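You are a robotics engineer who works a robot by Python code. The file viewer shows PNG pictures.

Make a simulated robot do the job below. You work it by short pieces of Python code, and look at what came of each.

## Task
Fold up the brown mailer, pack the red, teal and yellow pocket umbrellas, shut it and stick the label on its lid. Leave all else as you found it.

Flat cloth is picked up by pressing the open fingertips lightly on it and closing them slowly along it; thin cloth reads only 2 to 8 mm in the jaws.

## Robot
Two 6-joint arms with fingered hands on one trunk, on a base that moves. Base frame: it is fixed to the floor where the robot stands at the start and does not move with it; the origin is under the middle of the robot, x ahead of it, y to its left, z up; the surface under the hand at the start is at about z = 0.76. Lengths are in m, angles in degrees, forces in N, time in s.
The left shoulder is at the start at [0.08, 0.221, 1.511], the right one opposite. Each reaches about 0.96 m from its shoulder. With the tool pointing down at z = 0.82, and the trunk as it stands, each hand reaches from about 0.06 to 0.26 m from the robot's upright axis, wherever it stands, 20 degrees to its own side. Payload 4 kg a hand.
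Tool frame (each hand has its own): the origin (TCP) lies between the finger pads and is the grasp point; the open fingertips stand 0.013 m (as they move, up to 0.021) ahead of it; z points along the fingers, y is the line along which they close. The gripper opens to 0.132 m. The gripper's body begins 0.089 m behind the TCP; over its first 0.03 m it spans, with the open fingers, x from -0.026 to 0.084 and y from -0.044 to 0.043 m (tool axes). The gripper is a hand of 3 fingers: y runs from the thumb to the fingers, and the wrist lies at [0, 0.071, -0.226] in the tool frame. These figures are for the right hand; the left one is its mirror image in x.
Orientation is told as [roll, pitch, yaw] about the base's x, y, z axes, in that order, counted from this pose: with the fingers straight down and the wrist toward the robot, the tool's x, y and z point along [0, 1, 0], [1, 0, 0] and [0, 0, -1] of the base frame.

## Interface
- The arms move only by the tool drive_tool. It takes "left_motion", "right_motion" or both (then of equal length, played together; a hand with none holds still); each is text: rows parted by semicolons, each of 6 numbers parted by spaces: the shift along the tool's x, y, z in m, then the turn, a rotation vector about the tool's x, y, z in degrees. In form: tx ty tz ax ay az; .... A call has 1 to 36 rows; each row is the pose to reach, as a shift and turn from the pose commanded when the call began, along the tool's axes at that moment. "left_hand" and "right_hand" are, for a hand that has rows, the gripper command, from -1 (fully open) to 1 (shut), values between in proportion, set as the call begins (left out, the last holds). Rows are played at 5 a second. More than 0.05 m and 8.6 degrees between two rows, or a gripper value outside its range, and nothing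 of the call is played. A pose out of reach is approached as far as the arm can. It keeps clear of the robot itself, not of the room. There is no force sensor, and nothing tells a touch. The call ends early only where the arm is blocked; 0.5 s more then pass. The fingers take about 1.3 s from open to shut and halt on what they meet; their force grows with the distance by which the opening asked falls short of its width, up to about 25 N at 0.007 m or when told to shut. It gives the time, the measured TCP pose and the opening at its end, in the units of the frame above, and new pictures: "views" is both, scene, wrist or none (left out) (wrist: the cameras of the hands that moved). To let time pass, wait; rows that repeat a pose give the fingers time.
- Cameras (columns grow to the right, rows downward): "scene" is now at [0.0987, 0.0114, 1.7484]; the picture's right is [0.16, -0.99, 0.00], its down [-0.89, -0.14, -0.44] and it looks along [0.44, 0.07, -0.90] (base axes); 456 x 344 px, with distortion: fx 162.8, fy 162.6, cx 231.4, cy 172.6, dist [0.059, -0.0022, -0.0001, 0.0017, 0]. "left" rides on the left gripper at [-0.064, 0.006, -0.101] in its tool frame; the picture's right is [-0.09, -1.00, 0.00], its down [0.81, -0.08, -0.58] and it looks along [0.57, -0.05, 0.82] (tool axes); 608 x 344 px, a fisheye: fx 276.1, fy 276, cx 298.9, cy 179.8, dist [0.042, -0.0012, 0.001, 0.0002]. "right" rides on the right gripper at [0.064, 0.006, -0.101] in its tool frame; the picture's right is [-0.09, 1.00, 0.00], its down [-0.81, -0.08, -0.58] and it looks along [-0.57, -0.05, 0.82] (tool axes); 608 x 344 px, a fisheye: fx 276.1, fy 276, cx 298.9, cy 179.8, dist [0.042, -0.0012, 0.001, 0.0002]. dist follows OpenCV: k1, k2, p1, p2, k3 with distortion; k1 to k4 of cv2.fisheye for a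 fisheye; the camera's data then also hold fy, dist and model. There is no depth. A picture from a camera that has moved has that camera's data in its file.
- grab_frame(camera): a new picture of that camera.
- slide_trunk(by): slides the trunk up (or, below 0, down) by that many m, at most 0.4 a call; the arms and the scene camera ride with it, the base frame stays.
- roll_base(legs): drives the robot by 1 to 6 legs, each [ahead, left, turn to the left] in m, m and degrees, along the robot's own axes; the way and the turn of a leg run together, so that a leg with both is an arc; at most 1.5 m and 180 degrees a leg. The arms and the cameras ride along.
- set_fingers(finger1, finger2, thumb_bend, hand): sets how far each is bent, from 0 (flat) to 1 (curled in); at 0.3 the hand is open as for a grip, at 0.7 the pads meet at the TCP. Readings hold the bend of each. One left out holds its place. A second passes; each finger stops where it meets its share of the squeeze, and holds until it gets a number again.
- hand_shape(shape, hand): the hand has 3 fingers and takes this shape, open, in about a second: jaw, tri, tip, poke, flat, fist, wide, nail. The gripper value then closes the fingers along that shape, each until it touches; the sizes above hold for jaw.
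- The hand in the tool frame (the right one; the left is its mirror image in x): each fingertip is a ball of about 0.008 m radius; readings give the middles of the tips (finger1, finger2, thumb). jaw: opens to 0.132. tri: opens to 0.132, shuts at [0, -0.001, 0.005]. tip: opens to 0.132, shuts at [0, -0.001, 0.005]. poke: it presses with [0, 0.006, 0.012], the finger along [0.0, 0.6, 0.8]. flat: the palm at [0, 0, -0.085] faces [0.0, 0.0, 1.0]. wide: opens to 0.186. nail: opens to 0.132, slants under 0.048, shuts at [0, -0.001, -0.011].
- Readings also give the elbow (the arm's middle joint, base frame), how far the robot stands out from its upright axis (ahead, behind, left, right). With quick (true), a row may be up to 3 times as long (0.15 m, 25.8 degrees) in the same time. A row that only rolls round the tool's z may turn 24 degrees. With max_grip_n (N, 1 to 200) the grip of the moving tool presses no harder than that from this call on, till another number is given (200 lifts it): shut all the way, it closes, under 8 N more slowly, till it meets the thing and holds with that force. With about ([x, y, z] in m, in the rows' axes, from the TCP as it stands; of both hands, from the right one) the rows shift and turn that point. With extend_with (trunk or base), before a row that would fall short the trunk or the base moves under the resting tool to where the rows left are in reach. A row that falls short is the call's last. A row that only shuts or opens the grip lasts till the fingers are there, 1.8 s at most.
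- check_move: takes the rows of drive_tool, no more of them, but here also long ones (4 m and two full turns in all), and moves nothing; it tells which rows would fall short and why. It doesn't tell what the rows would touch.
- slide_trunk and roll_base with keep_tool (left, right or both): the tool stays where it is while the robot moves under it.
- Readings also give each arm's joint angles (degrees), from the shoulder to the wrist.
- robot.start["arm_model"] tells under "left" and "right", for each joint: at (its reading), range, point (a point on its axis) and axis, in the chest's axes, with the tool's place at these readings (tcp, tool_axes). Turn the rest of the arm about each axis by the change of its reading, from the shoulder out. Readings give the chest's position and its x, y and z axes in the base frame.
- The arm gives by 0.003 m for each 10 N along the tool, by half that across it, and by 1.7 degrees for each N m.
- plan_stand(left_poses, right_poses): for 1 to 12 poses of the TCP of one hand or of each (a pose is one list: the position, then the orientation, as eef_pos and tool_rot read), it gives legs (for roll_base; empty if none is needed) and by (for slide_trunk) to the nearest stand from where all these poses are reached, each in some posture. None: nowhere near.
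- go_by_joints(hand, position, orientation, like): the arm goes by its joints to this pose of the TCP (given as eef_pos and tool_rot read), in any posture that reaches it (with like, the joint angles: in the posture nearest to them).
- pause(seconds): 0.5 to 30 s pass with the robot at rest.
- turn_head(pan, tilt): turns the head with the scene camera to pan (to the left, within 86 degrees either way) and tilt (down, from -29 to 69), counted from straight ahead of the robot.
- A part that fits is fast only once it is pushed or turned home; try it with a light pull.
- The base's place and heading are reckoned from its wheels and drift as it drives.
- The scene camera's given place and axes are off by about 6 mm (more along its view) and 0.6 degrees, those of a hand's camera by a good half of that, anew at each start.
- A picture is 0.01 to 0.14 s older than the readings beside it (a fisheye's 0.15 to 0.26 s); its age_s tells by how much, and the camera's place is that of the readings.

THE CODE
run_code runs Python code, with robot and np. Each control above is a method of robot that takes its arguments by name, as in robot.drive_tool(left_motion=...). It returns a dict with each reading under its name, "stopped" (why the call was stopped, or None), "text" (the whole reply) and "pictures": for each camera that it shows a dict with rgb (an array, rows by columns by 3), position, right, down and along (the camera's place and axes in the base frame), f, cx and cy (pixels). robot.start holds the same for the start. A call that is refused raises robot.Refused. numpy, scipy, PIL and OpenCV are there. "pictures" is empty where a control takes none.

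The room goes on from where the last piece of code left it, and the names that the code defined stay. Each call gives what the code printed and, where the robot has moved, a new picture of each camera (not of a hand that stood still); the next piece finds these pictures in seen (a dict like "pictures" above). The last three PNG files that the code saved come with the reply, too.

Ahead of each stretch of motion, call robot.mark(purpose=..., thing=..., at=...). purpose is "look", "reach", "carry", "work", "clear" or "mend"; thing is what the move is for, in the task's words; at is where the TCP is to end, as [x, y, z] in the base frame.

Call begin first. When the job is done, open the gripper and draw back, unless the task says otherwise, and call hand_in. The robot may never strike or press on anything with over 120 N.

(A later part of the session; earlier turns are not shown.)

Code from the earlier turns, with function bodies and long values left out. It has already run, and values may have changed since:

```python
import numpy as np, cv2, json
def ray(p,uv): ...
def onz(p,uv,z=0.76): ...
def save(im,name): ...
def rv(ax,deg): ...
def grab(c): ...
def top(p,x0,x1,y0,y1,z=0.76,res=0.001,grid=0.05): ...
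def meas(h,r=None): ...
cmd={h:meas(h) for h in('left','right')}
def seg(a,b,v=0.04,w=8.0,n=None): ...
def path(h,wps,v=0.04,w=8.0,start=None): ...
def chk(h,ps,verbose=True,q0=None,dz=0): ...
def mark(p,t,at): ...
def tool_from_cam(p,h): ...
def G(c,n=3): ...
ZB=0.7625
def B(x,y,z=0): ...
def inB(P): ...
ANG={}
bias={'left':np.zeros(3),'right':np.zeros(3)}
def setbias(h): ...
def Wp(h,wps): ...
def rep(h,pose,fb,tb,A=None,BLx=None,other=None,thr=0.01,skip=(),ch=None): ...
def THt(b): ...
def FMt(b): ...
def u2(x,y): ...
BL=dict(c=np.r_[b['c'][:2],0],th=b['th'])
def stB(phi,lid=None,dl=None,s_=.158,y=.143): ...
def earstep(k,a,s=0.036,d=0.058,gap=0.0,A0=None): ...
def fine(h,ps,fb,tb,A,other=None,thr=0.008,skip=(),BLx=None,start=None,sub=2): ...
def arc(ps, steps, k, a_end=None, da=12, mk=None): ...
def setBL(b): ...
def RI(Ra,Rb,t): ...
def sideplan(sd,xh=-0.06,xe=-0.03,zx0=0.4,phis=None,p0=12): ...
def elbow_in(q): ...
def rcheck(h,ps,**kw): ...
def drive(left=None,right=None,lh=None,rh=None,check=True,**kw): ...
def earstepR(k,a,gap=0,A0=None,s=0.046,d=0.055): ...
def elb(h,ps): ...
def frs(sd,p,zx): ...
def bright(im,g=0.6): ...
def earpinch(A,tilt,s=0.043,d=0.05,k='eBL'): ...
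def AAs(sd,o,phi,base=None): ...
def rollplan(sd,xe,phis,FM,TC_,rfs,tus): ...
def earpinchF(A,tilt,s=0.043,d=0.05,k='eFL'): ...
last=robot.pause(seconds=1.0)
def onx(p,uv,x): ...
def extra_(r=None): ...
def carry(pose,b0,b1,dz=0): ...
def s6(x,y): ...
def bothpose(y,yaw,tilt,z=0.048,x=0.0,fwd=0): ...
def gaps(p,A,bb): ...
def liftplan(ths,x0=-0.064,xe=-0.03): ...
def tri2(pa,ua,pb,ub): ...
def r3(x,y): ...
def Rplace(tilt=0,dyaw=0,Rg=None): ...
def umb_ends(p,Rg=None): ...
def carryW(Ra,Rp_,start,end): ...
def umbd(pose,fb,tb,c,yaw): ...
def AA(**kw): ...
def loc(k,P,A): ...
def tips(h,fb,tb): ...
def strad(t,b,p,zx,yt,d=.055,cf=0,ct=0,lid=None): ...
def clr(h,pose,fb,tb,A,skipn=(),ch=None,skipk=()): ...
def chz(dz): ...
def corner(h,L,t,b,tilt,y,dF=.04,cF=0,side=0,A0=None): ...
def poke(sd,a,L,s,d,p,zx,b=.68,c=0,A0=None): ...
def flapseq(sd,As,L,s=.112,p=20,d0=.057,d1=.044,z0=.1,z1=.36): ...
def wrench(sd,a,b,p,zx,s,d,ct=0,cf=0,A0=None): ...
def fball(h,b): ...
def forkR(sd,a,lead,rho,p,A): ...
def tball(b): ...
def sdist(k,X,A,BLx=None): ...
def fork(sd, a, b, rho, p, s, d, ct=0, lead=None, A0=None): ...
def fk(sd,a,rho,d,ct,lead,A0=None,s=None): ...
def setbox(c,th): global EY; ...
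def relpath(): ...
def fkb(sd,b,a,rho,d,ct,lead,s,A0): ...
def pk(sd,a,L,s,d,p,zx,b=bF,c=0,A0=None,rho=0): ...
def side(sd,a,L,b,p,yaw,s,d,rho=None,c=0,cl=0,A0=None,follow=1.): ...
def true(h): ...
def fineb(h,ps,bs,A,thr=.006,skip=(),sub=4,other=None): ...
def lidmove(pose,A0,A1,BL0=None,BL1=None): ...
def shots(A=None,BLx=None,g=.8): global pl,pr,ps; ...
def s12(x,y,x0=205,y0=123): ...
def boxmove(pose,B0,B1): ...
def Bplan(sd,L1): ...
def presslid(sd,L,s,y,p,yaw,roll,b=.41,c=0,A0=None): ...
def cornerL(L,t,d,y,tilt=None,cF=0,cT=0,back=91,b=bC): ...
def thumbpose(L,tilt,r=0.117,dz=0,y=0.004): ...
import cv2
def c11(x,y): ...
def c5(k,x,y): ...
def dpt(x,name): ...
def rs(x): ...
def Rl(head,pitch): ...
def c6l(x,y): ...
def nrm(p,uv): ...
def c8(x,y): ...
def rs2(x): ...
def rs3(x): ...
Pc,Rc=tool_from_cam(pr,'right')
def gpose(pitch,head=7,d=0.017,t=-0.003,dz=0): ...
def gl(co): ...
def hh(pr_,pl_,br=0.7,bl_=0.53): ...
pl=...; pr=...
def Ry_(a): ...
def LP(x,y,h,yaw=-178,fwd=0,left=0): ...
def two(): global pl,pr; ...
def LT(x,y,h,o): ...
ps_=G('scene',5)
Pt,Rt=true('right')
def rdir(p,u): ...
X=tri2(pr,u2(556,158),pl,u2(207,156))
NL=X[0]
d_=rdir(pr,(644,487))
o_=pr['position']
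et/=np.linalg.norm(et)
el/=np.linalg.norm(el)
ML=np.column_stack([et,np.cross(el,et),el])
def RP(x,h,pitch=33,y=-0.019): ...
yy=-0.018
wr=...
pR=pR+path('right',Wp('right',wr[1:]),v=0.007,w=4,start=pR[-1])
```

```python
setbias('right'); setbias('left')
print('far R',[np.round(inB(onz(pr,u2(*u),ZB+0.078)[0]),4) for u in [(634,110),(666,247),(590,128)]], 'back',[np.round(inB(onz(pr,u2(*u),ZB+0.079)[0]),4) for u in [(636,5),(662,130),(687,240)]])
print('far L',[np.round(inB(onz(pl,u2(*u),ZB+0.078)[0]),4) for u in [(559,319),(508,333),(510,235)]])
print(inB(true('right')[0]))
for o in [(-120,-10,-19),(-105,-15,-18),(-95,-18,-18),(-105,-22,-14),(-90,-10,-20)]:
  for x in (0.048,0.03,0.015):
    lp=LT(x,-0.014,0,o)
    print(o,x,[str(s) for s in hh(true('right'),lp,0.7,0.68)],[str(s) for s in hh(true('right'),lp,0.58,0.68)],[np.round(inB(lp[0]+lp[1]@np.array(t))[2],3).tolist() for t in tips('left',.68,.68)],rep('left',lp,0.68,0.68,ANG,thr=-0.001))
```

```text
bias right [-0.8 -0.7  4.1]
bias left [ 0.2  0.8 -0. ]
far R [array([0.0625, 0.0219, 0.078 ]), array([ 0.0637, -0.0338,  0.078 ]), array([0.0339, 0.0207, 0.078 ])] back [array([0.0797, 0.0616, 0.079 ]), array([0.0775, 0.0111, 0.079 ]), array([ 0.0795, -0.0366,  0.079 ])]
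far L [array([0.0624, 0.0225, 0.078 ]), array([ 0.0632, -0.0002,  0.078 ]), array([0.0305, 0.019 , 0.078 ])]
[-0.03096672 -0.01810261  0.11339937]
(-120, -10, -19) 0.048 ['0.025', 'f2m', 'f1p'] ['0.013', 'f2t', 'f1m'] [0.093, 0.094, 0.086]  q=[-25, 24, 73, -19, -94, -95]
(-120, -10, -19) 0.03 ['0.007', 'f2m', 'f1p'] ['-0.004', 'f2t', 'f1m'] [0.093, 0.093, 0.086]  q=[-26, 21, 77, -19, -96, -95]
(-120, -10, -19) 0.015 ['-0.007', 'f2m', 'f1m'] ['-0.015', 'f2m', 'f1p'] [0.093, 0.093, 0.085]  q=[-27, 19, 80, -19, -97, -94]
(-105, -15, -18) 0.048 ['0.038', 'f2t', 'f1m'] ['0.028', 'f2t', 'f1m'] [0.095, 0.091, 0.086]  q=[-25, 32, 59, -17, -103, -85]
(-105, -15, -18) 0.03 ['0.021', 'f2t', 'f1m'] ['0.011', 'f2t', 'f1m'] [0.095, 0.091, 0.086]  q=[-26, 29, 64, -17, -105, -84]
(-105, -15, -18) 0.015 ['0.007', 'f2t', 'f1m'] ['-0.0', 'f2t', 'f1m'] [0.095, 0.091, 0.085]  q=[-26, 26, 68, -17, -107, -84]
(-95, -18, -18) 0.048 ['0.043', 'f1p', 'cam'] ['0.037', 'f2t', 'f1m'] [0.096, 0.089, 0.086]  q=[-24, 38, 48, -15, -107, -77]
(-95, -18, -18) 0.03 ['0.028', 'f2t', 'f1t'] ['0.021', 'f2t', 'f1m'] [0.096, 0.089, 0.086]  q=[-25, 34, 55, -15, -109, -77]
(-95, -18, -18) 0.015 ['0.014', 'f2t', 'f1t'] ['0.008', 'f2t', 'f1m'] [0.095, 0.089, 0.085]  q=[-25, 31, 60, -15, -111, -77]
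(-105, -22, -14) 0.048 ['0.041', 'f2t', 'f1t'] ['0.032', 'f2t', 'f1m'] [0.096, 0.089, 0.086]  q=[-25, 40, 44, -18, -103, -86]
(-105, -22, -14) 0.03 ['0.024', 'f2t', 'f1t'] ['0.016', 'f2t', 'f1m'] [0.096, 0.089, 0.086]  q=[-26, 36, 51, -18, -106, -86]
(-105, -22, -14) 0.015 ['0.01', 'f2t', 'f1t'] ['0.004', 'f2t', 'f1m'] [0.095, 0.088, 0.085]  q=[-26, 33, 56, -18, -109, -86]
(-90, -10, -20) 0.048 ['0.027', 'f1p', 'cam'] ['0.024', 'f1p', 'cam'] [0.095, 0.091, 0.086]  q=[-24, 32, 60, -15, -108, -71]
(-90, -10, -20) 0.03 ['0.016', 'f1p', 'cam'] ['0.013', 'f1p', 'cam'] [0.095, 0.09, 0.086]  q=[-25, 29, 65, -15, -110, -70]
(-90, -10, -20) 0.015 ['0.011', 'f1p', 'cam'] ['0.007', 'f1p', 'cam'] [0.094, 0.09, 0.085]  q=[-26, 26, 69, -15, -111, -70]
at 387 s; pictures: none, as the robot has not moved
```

```python
yy=-0.0205
pR=path('right',Wp('right',[RP(-0.037,0.031,34,y=yy)]),v=0.002,w=4)
LO=(-100,-16,-18)
wl=[LT(0.05,0.02,0.025,LO),LT(0.047,-0.017,0.009,LO)]
pL=path('left',Wp('left',wl),v=0.018,w=6)
pL=pL+path('left',Wp('left',[LT(0.047,-0.017,-0.005,LO)]),v=0.004,start=pL[-1])
chk('left',pL); elb('left',pL); rcheck('left',pL)
print([float(hh(pR[min(i,len(pR)-1)],p_,0.7,0.68)[0]) for i,p_ in enumerate(pL)])
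fineb('left',pL,0.68,ANG,thr=0.004)
mark('work','label',LT(0.047,-0.017,0,LO)[0])
r=drive(left=pL,right=pR)
print(last['left_fingertips'], np.round(tool_from_cam(grab('left'),'left')[0]-cmd['left'][0],4))
two()
```

```text
left 11 rows; ik err 0.0000 min [ -25.   22.   54.  -19. -110. -101.] max [ -18.   35.   80.  -16. -102.  -80.] end [ -25.   35.   54.  -16. -104.  -80.] maxstep 6.0
[(0.247, 0.166), (0.261, 0.156), (0.275, 0.146), (0.29, 0.136), (0.292, 0.13), (0.295, 0.124), (0.297, 0.118), (0.298, 0.118), (0.298, 0.117), (0.298, 0.117), (0.299, 0.117)]
check: ['every row is in reach', 'left fingertips at the last pose, as now bent (base frame): [[0.671, 0.012, 0.855], [0.69, -0.002, 0.85], [0.692, 0.024, 0.845]]']
[0.054, 0.048, 0.047, 0.048, 0.046, 0.045, 0.044, 0.044, 0.044, 0.045, 0.043]
   8 lid:tht=3 [-25, 34, 55, -16, -105, -81] 
   9 lid:tht=-1 [-25, 35, 54, -16, -105, -80] 
   10 lid:f2t=1 lid:thm=3 lid:tht=-4 [-25, 35, 54, -16, -104, -80] 
left P=[ 0.1707 -0.0161  0.8565] dP=[1.2 2.1 5.4] dR=0.4 gap=0.0062 bend=[0.68, 0.68, 0.69] q=[ -25.   34.   55.  -17. -105.  -80.]
right P=[ 0.0845 -0.0137  0.8679] dP=[-2.2 -0.4  0.5] dR=0.3 gap=0.0001 bend=[0.7, 0.68, 0.7] q=[-32. -13. 111.   1. -79.  32.]
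[[-0.012, 0.0115, 0.0052], [0.0122, 0.0103, 0.0053], [-0.0005, -0.0083, 0.0034]] [0.0013 0.0017 0.0046]
at 390 s; pictures: scene, right, left, a.png, b.png
```

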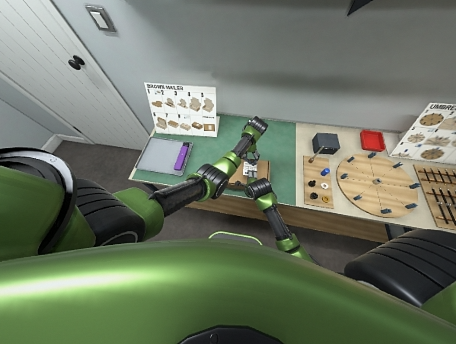

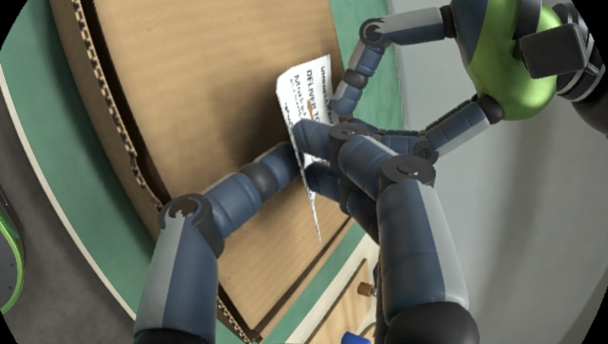

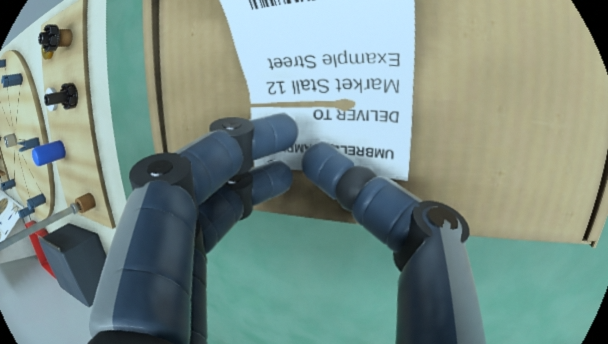

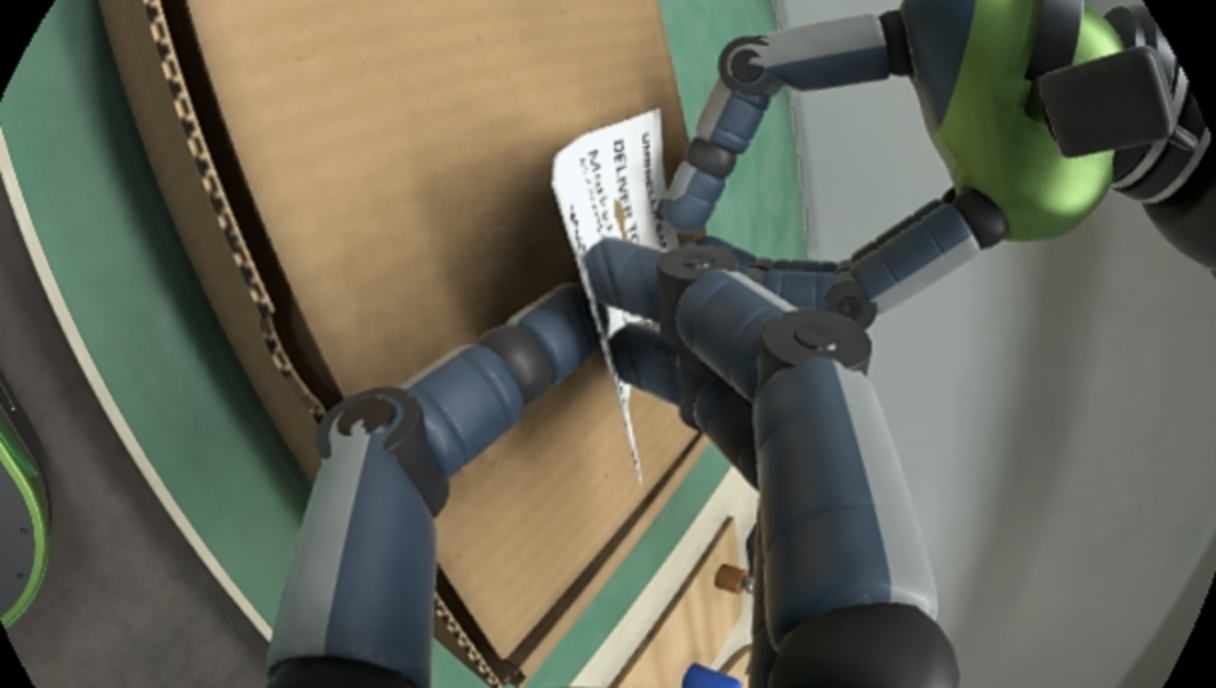

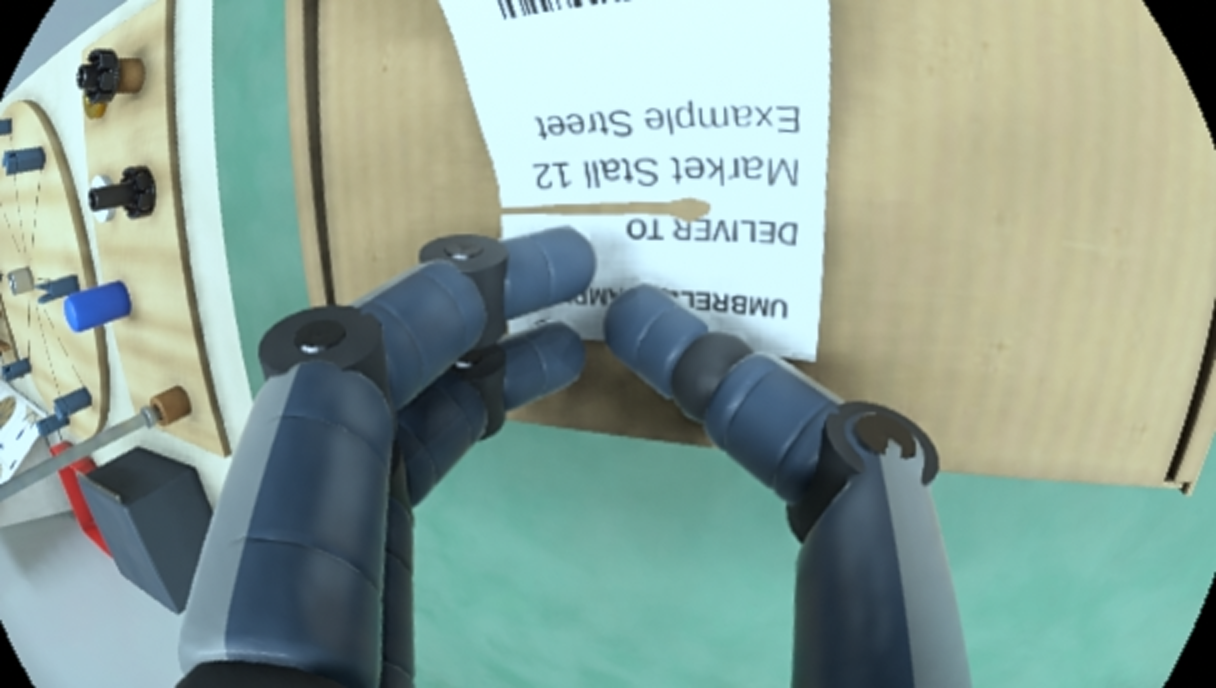

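```python
pA_l,pA_r=pl,pr
print([np.round(inB(onz(pl,u2(*u),ZB+0.078)[0]),4) for u in [(817,360),(590,341),(502,211),(700,208),(826,208)]], 'back',[np.round(inB(onz(pl,u2(*u),ZB+0.079)[0]),4) for u in [(505,420),(705,447),(1165,486)]],'left',[np.round(inB(onz(pl,u2(*u),ZB+0.078)[0]),4) for u in [(1166,478),(1205,355)]],'right',[np.round(inB(onz(pl,u2(*u),ZB+0.077)[0]),4) for u in [(318,20),(330,300)]])
wl=[LT(0.047,-0.017,0.008,LO),LT(0.021,-0.017,0.012,LO)]
pL=path('left',Wp('left',wl),v=0.008,w=6)
print([float(hh(true('right'),p_,0.7,0.68)[0]) for p_ in pL], hh(true('right'),LT(0.019,-0.017,-0.003,LO),0.7,0.68))
mark('work','label',LT(0.019,-0.017,0,LO)[0])
r=drive(left=pL)
two()
```

```text
[array([0.0565, 0.0193, 0.078 ]), array([ 0.0567, -0.0349,  0.078 ]), array([ 0.0249, -0.0569,  0.078 ]), array([ 0.024 , -0.0086,  0.078 ]), array([0.0227, 0.0185, 0.078 ])] back [array([ 0.0815, -0.0603,  0.079 ]), array([ 0.0813, -0.0052,  0.079 ]), array([0.0808, 0.1212, 0.079 ])] left [array([0.079 , 0.1213, 0.078 ]), array([0.0454, 0.1206, 0.078 ])] right [array([-0.0355, -0.1171,  0.077 ]), array([ 0.0503, -0.1223,  0.077 ])]
[0.045, 0.045, 0.038, 0.032, 0.025, 0.019] (np.float64(0.02), np.str_('f2t'), np.str_('f1t'))
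left P=[ 0.1444 -0.0191  0.8686] dP=[0.9 0.1 0.9] dR=0.4 gap=0.0056 bend=[0.68, 0.68, 0.69] q=[ -26.   29.   66.  -17. -111.  -80.]
at 391 s; pictures: scene, left, a.png, b.png
```

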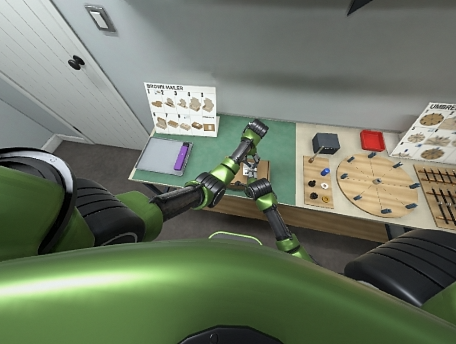

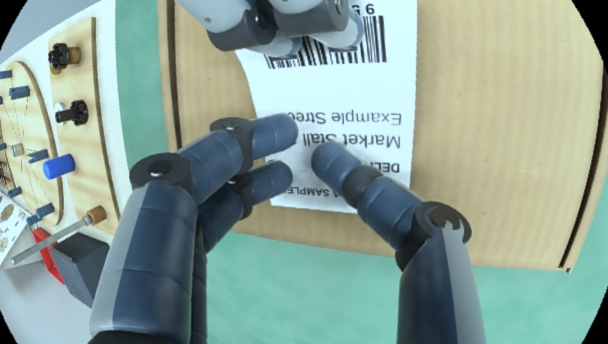

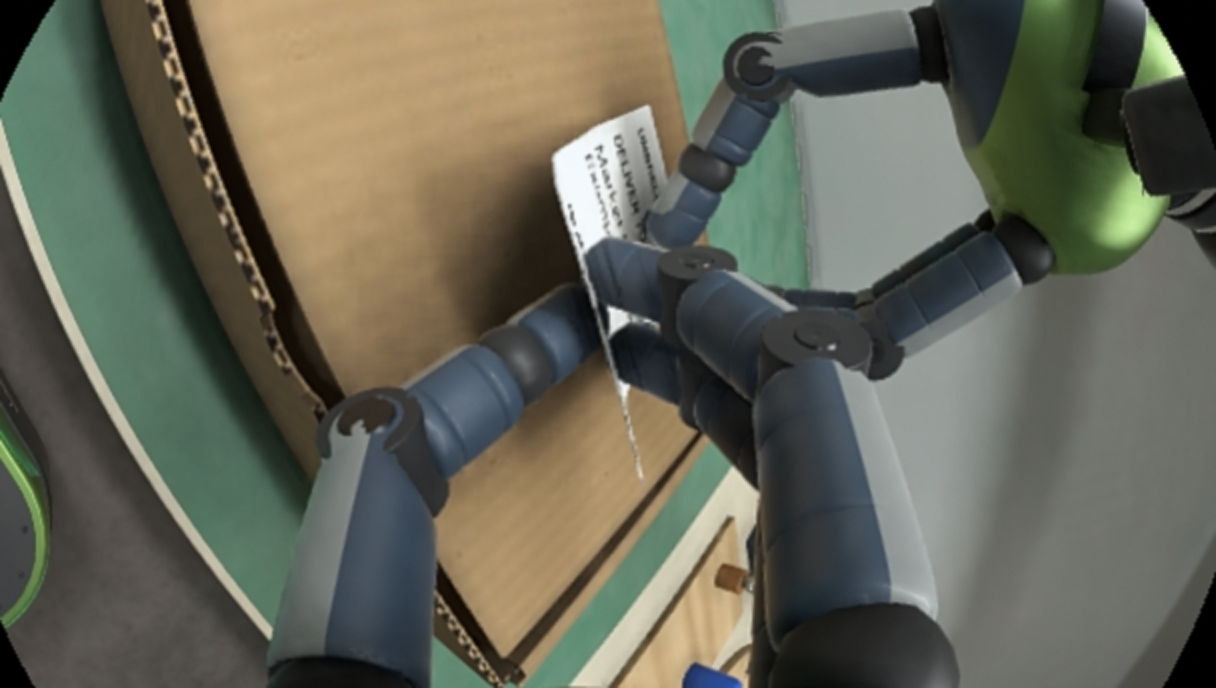

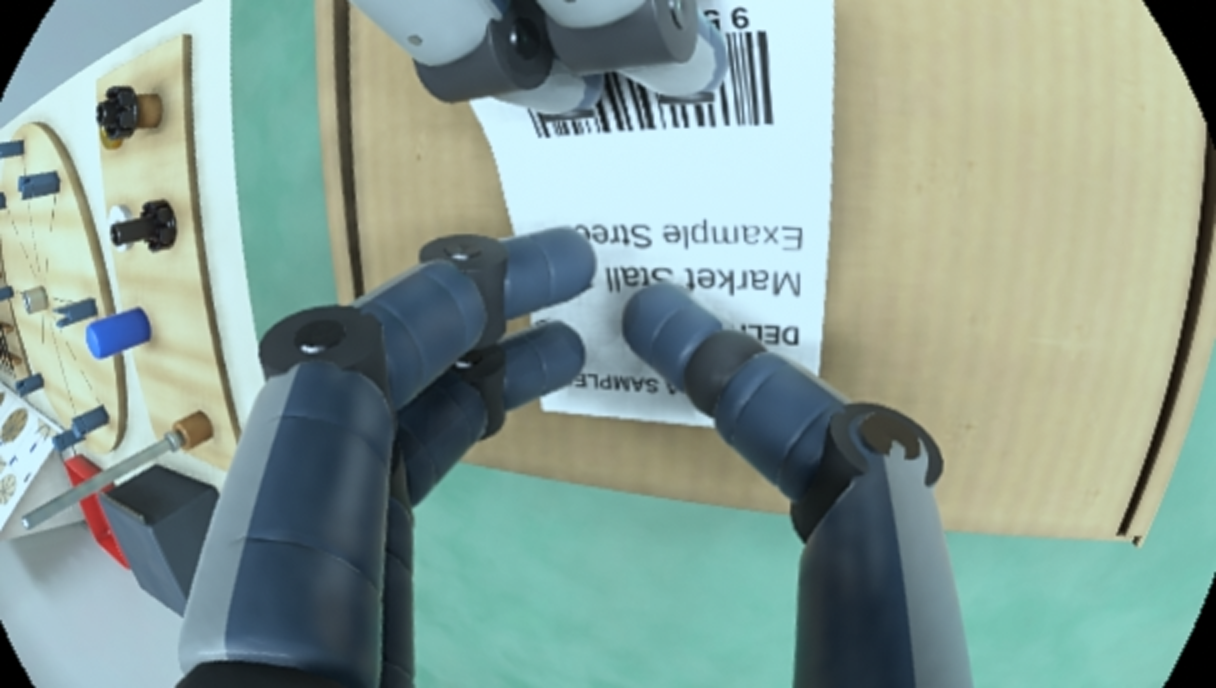

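```python
im=np.hstack([pA_r['rgb'][40:130,265:355],pr['rgb'][40:130,265:355]])
save(cv2.resize(im,None,fx=9,fy=9,interpolation=cv2.INTER_CUBIC),'a.png')
save(np.hstack([top(pA_l,0.08,0.22,-0.09,0.06,z=ZB+0.0785,res=0.0002,grid=0.02),top(pl,0.08,0.22,-0.09,0.06,z=ZB+0.0785,res=0.0002,grid=0.02)]),'b.png')
for nm_,p_,u in [('pressed',pA_r,(660,108)),('released',pr,(650,105))]:
    print(nm_,np.round(inB(onz(p_,u2(*u),ZB+0.0785)[0]),4), np.round(inB(onz(p_,u2(686,130),ZB+0.079)[0]),4), np.round(p_['position'],4))
print([np.round(inB(onz(pl,u2(*u),ZB+0.0785)[0]),4) for u in [(541,410),(712,427),(820,375)]],[np.round(inB(onz(pl,u2(*u),ZB+0.079)[0]),4) for u in [(455,463),(790,513),(1118,538)]])
```

```text
pressed [0.0656 0.0192 0.0785] [0.0814 0.0074 0.079 ] [-7.000e-04  3.750e-02  9.502e-01]
released [0.059  0.0211 0.0785] [0.0814 0.007  0.079 ] [-0.001   0.037   0.9506]
[array([ 0.0569, -0.0578,  0.0785]), array([ 0.0555, -0.0084,  0.0785]), array([0.0381, 0.018 , 0.0785])] [array([ 0.0807, -0.0909,  0.079 ]), array([0.0793, 0.0155, 0.079 ]), array([0.0793, 0.1183, 0.079 ])]
at 391 s; pictures: a.png, b.png
```

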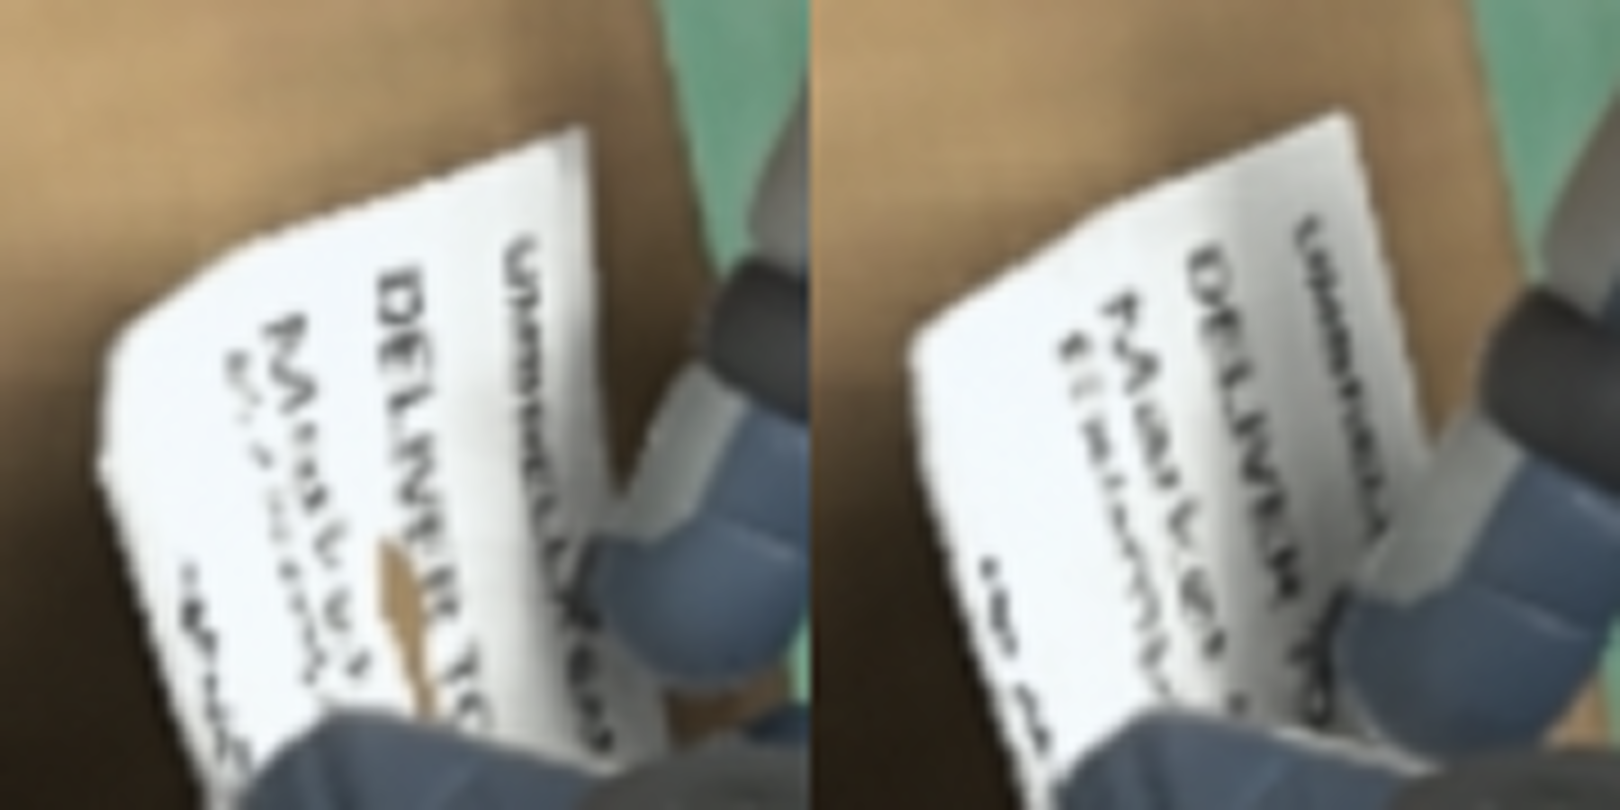

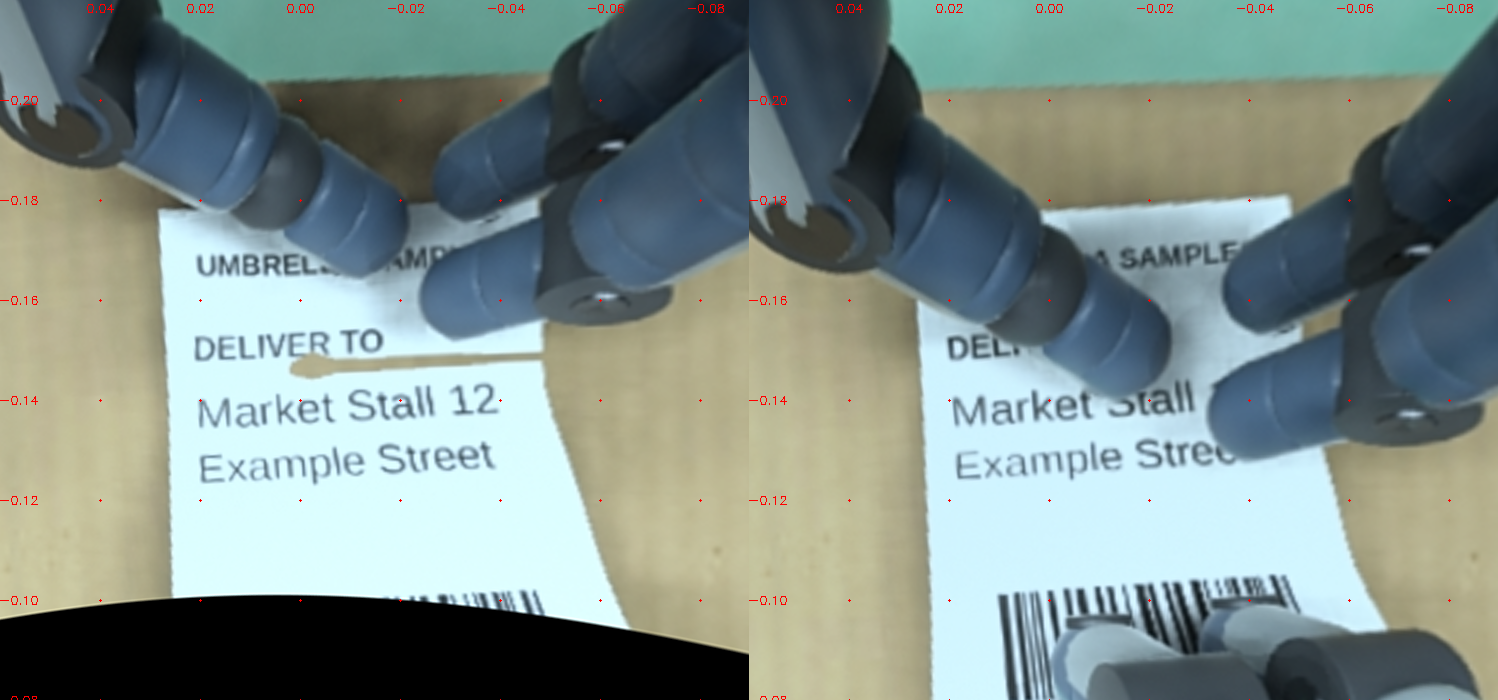

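```python
setbias('right')
for xl in (0.021,0.028):
  for dx,dh in ((0,0.008),(0.002,0.012)):
    po=RP(-0.037+dx,0.031+dh,34,y=yy)
    for b_ in (0.7,0.64,0.58,0.55):
        print(xl,dx,dh,b_,[str(s) for s in hh(po,LT(xl,-0.017,-0.001,LO),b_,0.68)],rep('right',po,b_,b_,ANG,thr=0.012), np.round(inB(po[0]+po[1]@THt(b_)),3))
```

```text
bias right [-1.   0.6  3.2]
0.021 0 0.008 0.7 ['0.023', 'f2t', 'f1m']  q=[-32, -13, 113, 1, -81, 33] [-0.038 -0.019  0.108]
0.021 0 0.008 0.64 ['0.018', 'f2t', 'f1m'] lid:thm=12 q=[-32, -13, 113, 1, -81, 33] [-0.044 -0.017  0.1  ]
0.021 0 0.008 0.58 ['0.015', 'f2t', 'f1m'] front:thm=8 lid:thm=5 lid:tht=7 tuck:thm=9 q=[-32, -13, 113, 1, -81, 33] [-0.05  -0.016  0.092]
0.021 0 0.008 0.55 ['0.013', 'f2t', 'f1m'] front:thm=7 lid:thm=3 lid:tht=5 tuck:thm=7 q=[-32, -13, 113, 1, -81, 33] [-0.052 -0.015  0.088]
0.021 0.002 0.012 0.7 ['0.02', 'f1p', 'cam']  q=[-32, -12, 113, 1, -82, 32] [-0.036 -0.019  0.112]
0.021 0.002 0.012 0.64 ['0.018', 'f2t', 'f1m']  q=[-32, -12, 113, 1, -82, 32] [-0.042 -0.017  0.104]
0.021 0.002 0.012 0.58 ['0.014', 'f2t', 'f1m'] lid:thm=9 lid:tht=11 q=[-32, -12, 113, 1, -82, 32] [-0.048 -0.016  0.096]
0.021 0.002 0.012 0.55 ['0.013', 'f2t', 'f1m'] front:thm=11 lid:thm=7 lid:tht=9 tuck:thm=11 q=[-32, -12, 113, 1, -82, 32] [-0.05  -0.015  0.092]
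0.028 0 0.008 0.7 ['0.027', 'f1p', 'cam']  q=[-32, -13, 113, 1, -81, 33] [-0.038 -0.019  0.108]
0.028 0 0.008 0.64 ['0.025', 'f2t', 'f1m'] lid:thm=12 q=[-32, -13, 113, 1, -81, 33] [-0.044 -0.017  0.1  ]
0.028 0 0.008 0.58 ['0.021', 'f2t', 'f1m'] front:thm=8 lid:thm=5 lid:tht=7 tuck:thm=9 q=[-32, -13, 113, 1, -81, 33] [-0.05  -0.016  0.092]
0.028 0 0.008 0.55 ['0.019', 'f2t', 'f1m'] front:thm=7 lid:thm=3 lid:tht=5 tuck:thm=7 q=[-32, -13, 113, 1, -81, 33] [-0.052 -0.015  0.088]
0.028 0.002 0.012 0.7 ['0.024', 'f1p', 'cam']  q=[-32, -12, 113, 1, -82, 32] [-0.036 -0.019  0.112]
0.028 0.002 0.012 0.64 ['0.023', 'f1p', 'cam']  q=[-32, -12, 113, 1, -82, 32] [-0.042 -0.017  0.104]
0.028 0.002 0.012 0.58 ['0.02', 'f2t', 'f1m'] lid:thm=9 lid:tht=11 q=[-32, -12, 113, 1, -82, 32] [-0.048 -0.016  0.096]
0.028 0.002 0.012 0.55 ['0.018', 'f2t', 'f1m'] front:thm=11 lid:thm=7 lid:tht=9 tuck:thm=11 q=[-32, -12, 113, 1, -82, 32] [-0.05  -0.015  0.092]
at 391 s; pictures: none, as the robot has not moved
```

```python
pL=path('left',Wp('left',[LT(0.021,-0.017,-0.004,LO)]),v=0.004)
mark('work','label',LT(0.021,-0.017,0,LO)[0])
r=drive(left=pL)
print(last['left_fingertips'], np.round(tool_from_cam(grab('left'),'left')[0]-cmd['left'][0],4))
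pB_l=G('left',3); pB_r=G('right',3)
pR=seg(cmd['right'],Wp('right',[RP(-0.035,0.042,34,y=yy)])[0],n=3)
mark('clear','label',pR[-1][0])
r=drive(right=pR,rh=0.38)
print(last['right_fingertips'])
two()
save(np.hstack([pB_l['rgb'],pB_r['rgb']]),'c.png')
```

```text
left P=[ 0.1437 -0.017   0.8567] dP=[0.2 2.2 5. ] dR=0.4 gap=0.0069 bend=[0.68, 0.68, 0.68] q=[ -26.   30.   64.  -17. -109.  -80.]
[[-0.012, 0.0115, 0.0052], [0.0122, 0.0103, 0.0053], [0.0001, -0.0098, 0.0036]] [0.0004 0.0026 0.0039]
right P=[ 0.0899 -0.0158  0.8806] dP=[ 1.  -1.3  1.3] dR=0.6 gap=0.0507 bend=[0.58, 0.57, 0.5] q=[-32. -13. 113.   1. -81.  32.]
[[0.0117, 0.0283, 0.0054], [-0.0114, 0.0305, 0.0056], [0.0004, -0.0377, 0.0017]]
at 395 s; pictures: scene, right, left, a.png, b.png, c.png
```

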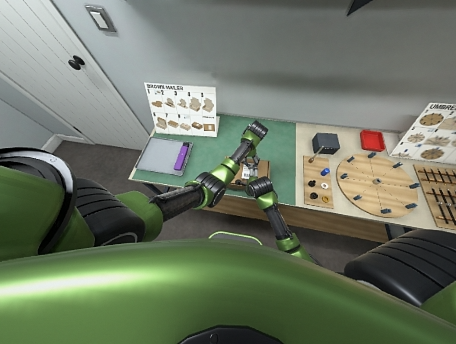

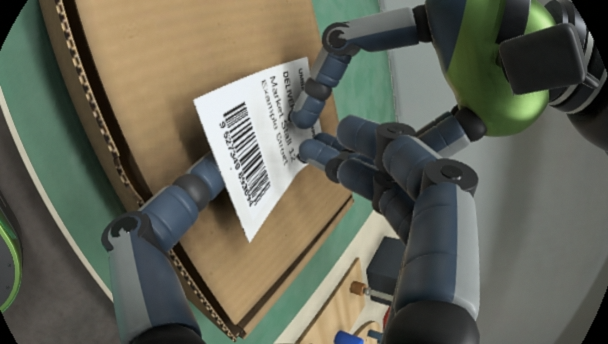

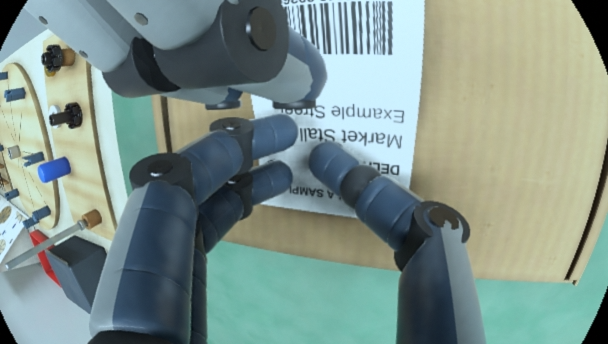

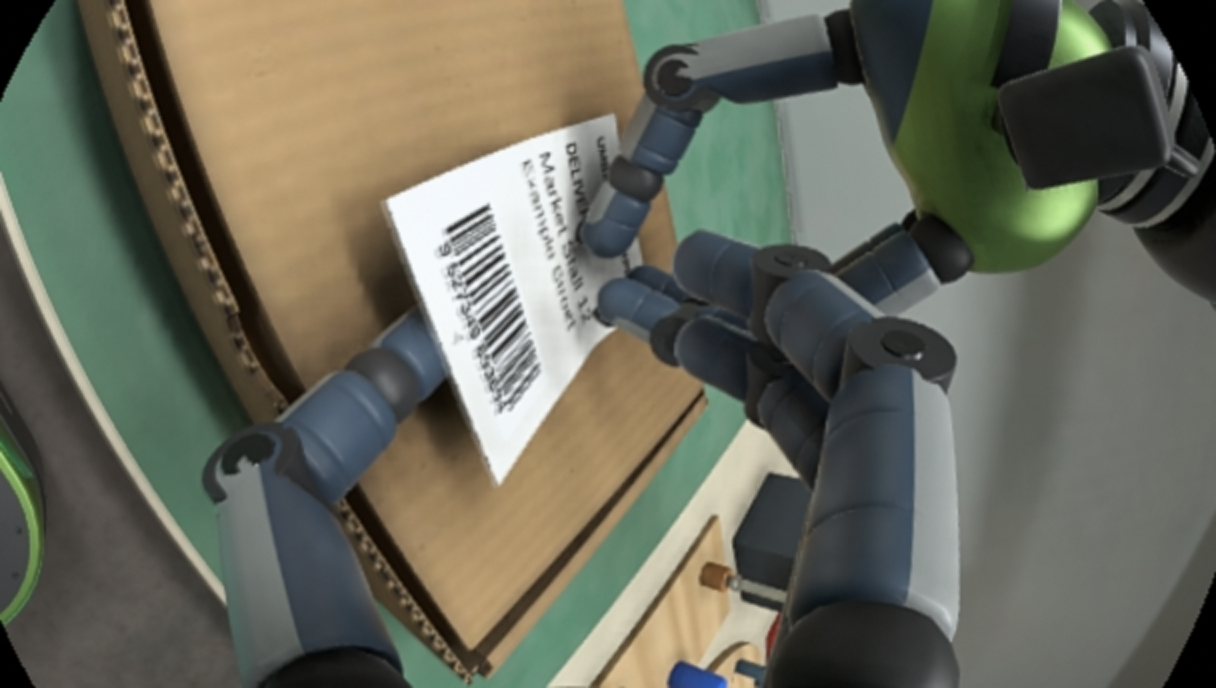

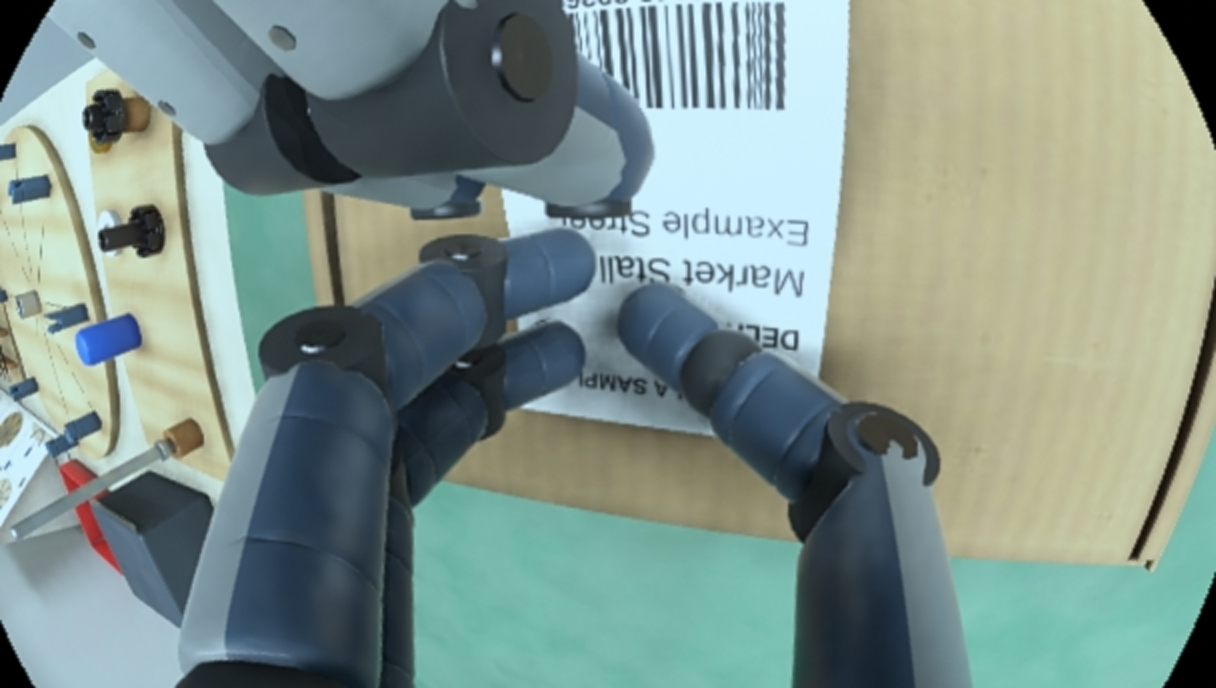

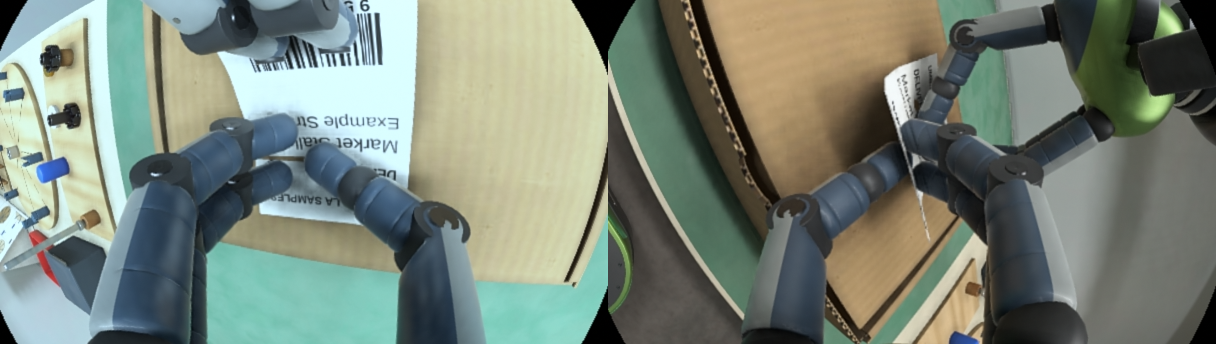

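```python
r=robot.pause(seconds=0.5); last=r
print(r['right_bend'],r['right_fingertips'],r['right_finger_gap'], np.round(meas('right')[0]-cmd['right'][0],4), np.round(rv(cmd['right'][1].T@meas('right')[1]),2))
print(r['left_bend'],r['left_fingertips'], np.round(meas('left')[0]-cmd['left'][0],4))
Pc,Rc=tool_from_cam(grab('right'),'right'); print(np.round(Pc-cmd['right'][0],4),bias['right'], np.round(rv(cmd['right'][1].T@Rc),2))
print(inB(Pc+Rc@np.array(r['right_fingertips'][2])))
pr=G('right',6); pl=G('left',4)
save(cv2.resize((255*(pr['rgb'][80:270,85:290]/255.)**0.8).astype(np.uint8),None,fx=6,fy=6,interpolation=cv2.INTER_CUBIC),'a.png')
save(np.hstack([top(pB_l,0.05,0.22,-0.09,0.06,z=ZB+0.0785,res=0.00025,grid=0.02),top(pl,0.05,0.22,-0.09,0.06,z=ZB+0.0785,res=0.00025,grid=0.02)]),'b.png')
ps_=G('scene',5)
save(cv2.resize(ps_['rgb'][135:215,205:290],None,fx=12,fy=12,interpolation=cv2.INTER_CUBIC),'c.png')
```

```text
Traceback (most recent call last):
  File "code301", line 2, in <module>
    print(r['right_bend'],r['right_fingertips'],r['right_finger_gap'], np.round(meas('right')[0]-cmd['right'][0],4), np.round(rv(cmd['right'][1].T@meas('right')[1]),2))
                                                                                                                              ~~^^^^^^^^^^^^^^^^^^^^^^^^^^^^^^^^^^^^
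TypeError: rv() missing 1 required positional argument: 'deg'
at 395 s; pictures: scene, right
```

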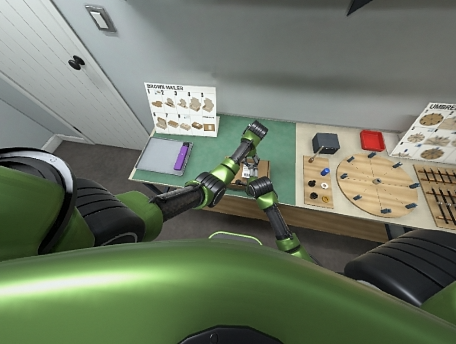

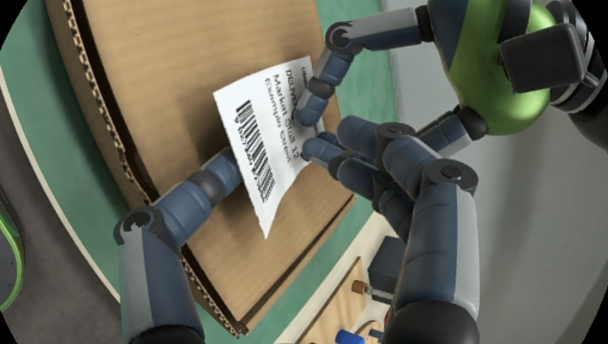

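```python
from scipy.spatial.transform import Rotation as SRot
def rvec(Ra,Rb): return np.round(np.degrees(SRot.from_matrix(Ra.T@Rb).as_rotvec()),2)
print(r['right_bend'],r['right_fingertips'],r['right_finger_gap'], np.round(meas('right')[0]-cmd['right'][0],4), rvec(cmd['right'][1],meas('right')[1]))
print(r['left_bend'],r['left_fingertips'], np.round(meas('left')[0]-cmd['left'][0],4))
Pc,Rc=tool_from_cam(grab('right'),'right'); print(np.round(Pc-cmd['right'][0],4),bias['right'], rvec(cmd['right'][1],Rc))
print(inB(Pc+Rc@np.array(r['right_fingertips'][2])))
pr=G('right',6); pl=G('left',4)
save(cv2.resize((255*(pr['rgb'][50:270,105:330]/255.)**0.8).astype(np.uint8),None,fx=5,fy=5,interpolation=cv2.INTER_CUBIC),'a.png')
save(np.hstack([top(pB_l,0.05,0.22,-0.09,0.06,z=ZB+0.0785,res=0.00025,grid=0.02),top(pl,0.05,0.22,-0.09,0.06,z=ZB+0.0785,res=0.00025,grid=0.02)]),'b.png')
```

```text
[0.58, 0.58, 0.57] [[0.0117, 0.0283, 0.0054], [-0.0121, 0.0274, 0.0051], [0.0002, -0.0294, 0.004]] 0.0411 [-0.0031 -0.002   0.002 ] [0.11 0.38 0.06]
[0.68, 0.68, 0.68] [[-0.012, 0.0115, 0.0052], [0.0122, 0.0103, 0.0053], [0.0, -0.0127, 0.004]] [0.0007 0.0005 0.007 ]
[-0.0032  0.0002  0.0034] [-0.00096879  0.00058831  0.00324497] [0.25 0.28 0.08]
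[-0.05065444 -0.01586614  0.09414233]
at 395 s; pictures: a.png, b.png
```

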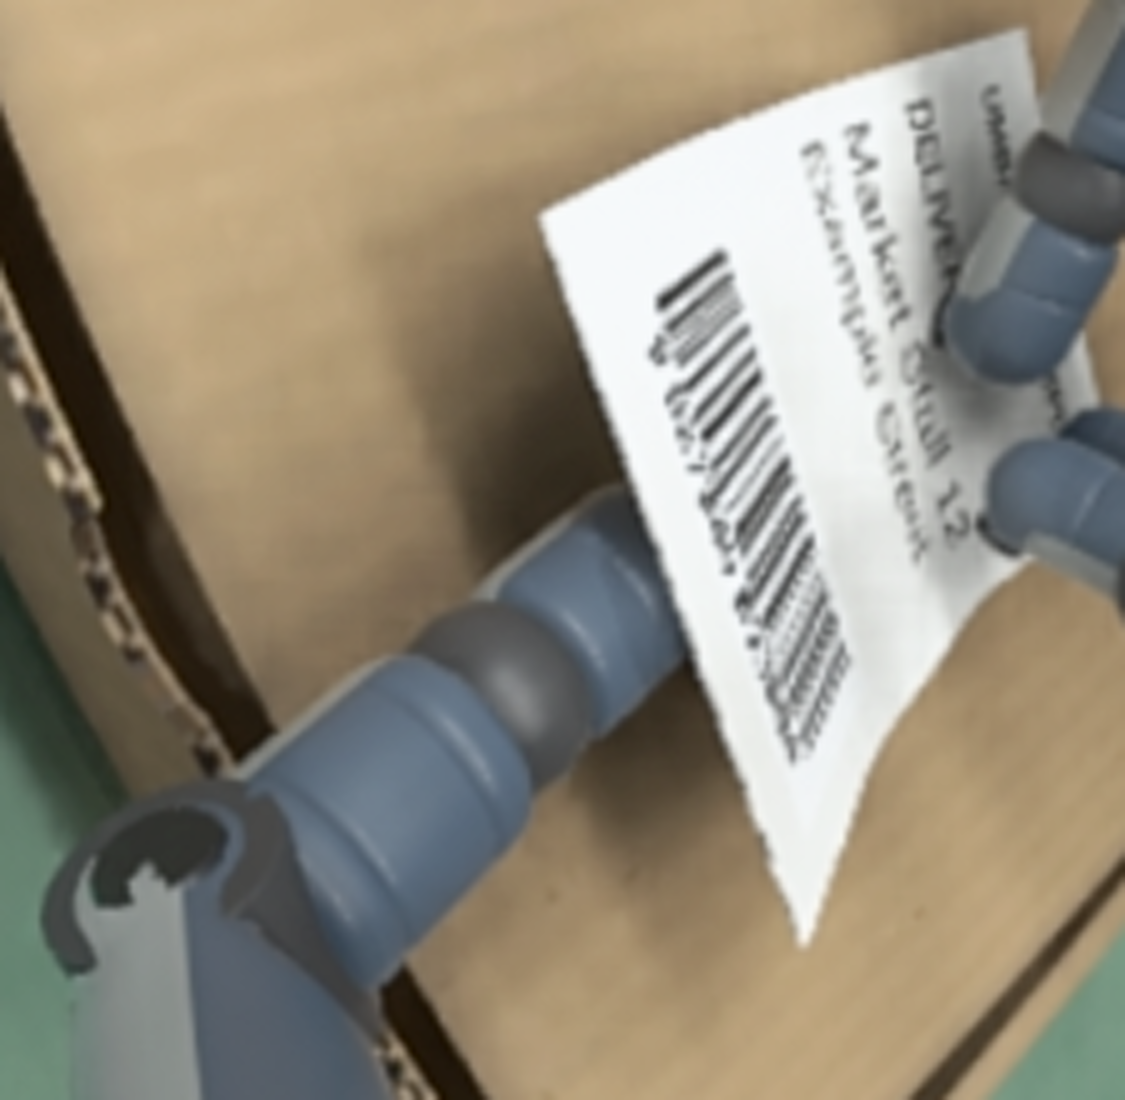

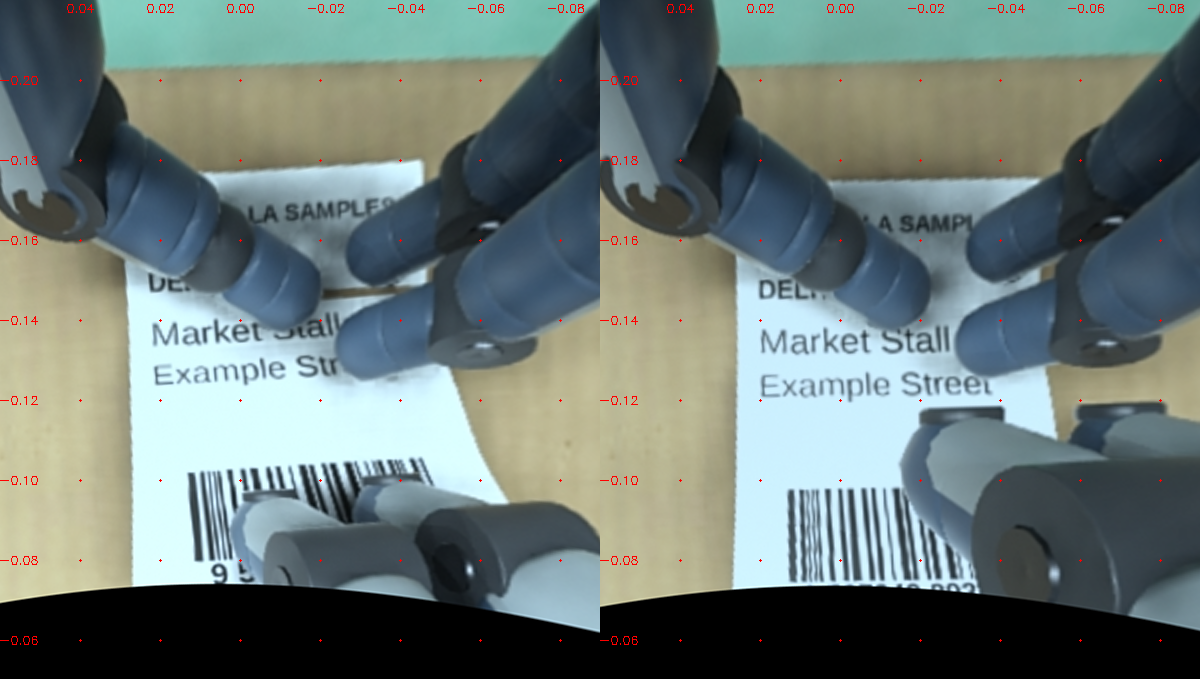

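```python
pR=[cmd['right']]*3+path('right',Wp('right',[RP(-0.038,0.042,34,y=yy-0.003),RP(-0.05,0.042,34,y=yy-0.004),RP(-0.066,0.042,34,y=yy-0.004)]),v=0.005,w=4)
pL=[cmd['left']]*len(pR)
for p_ in pR[3::2]: print(rep('right',(p_[0]+bias['right'],p_[1]),0.575,0.575,ANG,thr=0.012))
mark('clear','label',pR[-1][0])
r=drive(left=pL,right=pR)
print(last['left_fingertips'],last['right_fingertips'])
two()
```

```text
front:thm=11 lid:thm=8 lid:tht=10 tuck:thm=11 q=[-32, -13, 113, 1, -81, 32]
front:thm=8 lid:thm=8 lid:tht=10 tuck:thm=8 q=[-33, -14, 114, 0, -81, 33]
front:thm=6 front:tht=10 lid:thm=9 lid:tht=10 tuck:thm=9 tuck:tht=10 q=[-34, -15, 115, 0, -81, 34]
front:thm=6 front:tht=7 lid:tht=11 tuck:tht=11 q=[-34, -16, 116, 0, -81, 35]
left P=[ 0.1441 -0.0202  0.8577] dP=[ 0.6 -1.1  6. ] dR=0.4 gap=0.0061 bend=[0.68, 0.68, 0.68] q=[ -26.   30.   64.  -16. -109.  -80.]
right P=[ 0.0565 -0.0216  0.8807] dP=[-1.6 -2.1  1.4] dR=0.4 gap=0.0407 bend=[0.58, 0.58, 0.57] q=[-34. -18. 117.   0. -80.  34.]
[[-0.012, 0.0115, 0.0052], [0.0122, 0.0103, 0.0053], [0.0, -0.0127, 0.004]] [[0.0117, 0.0283, 0.0054], [-0.0121, 0.0274, 0.0051], [0.0002, -0.0294, 0.004]]
at 398 s; pictures: scene, right, a.png, b.png
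```

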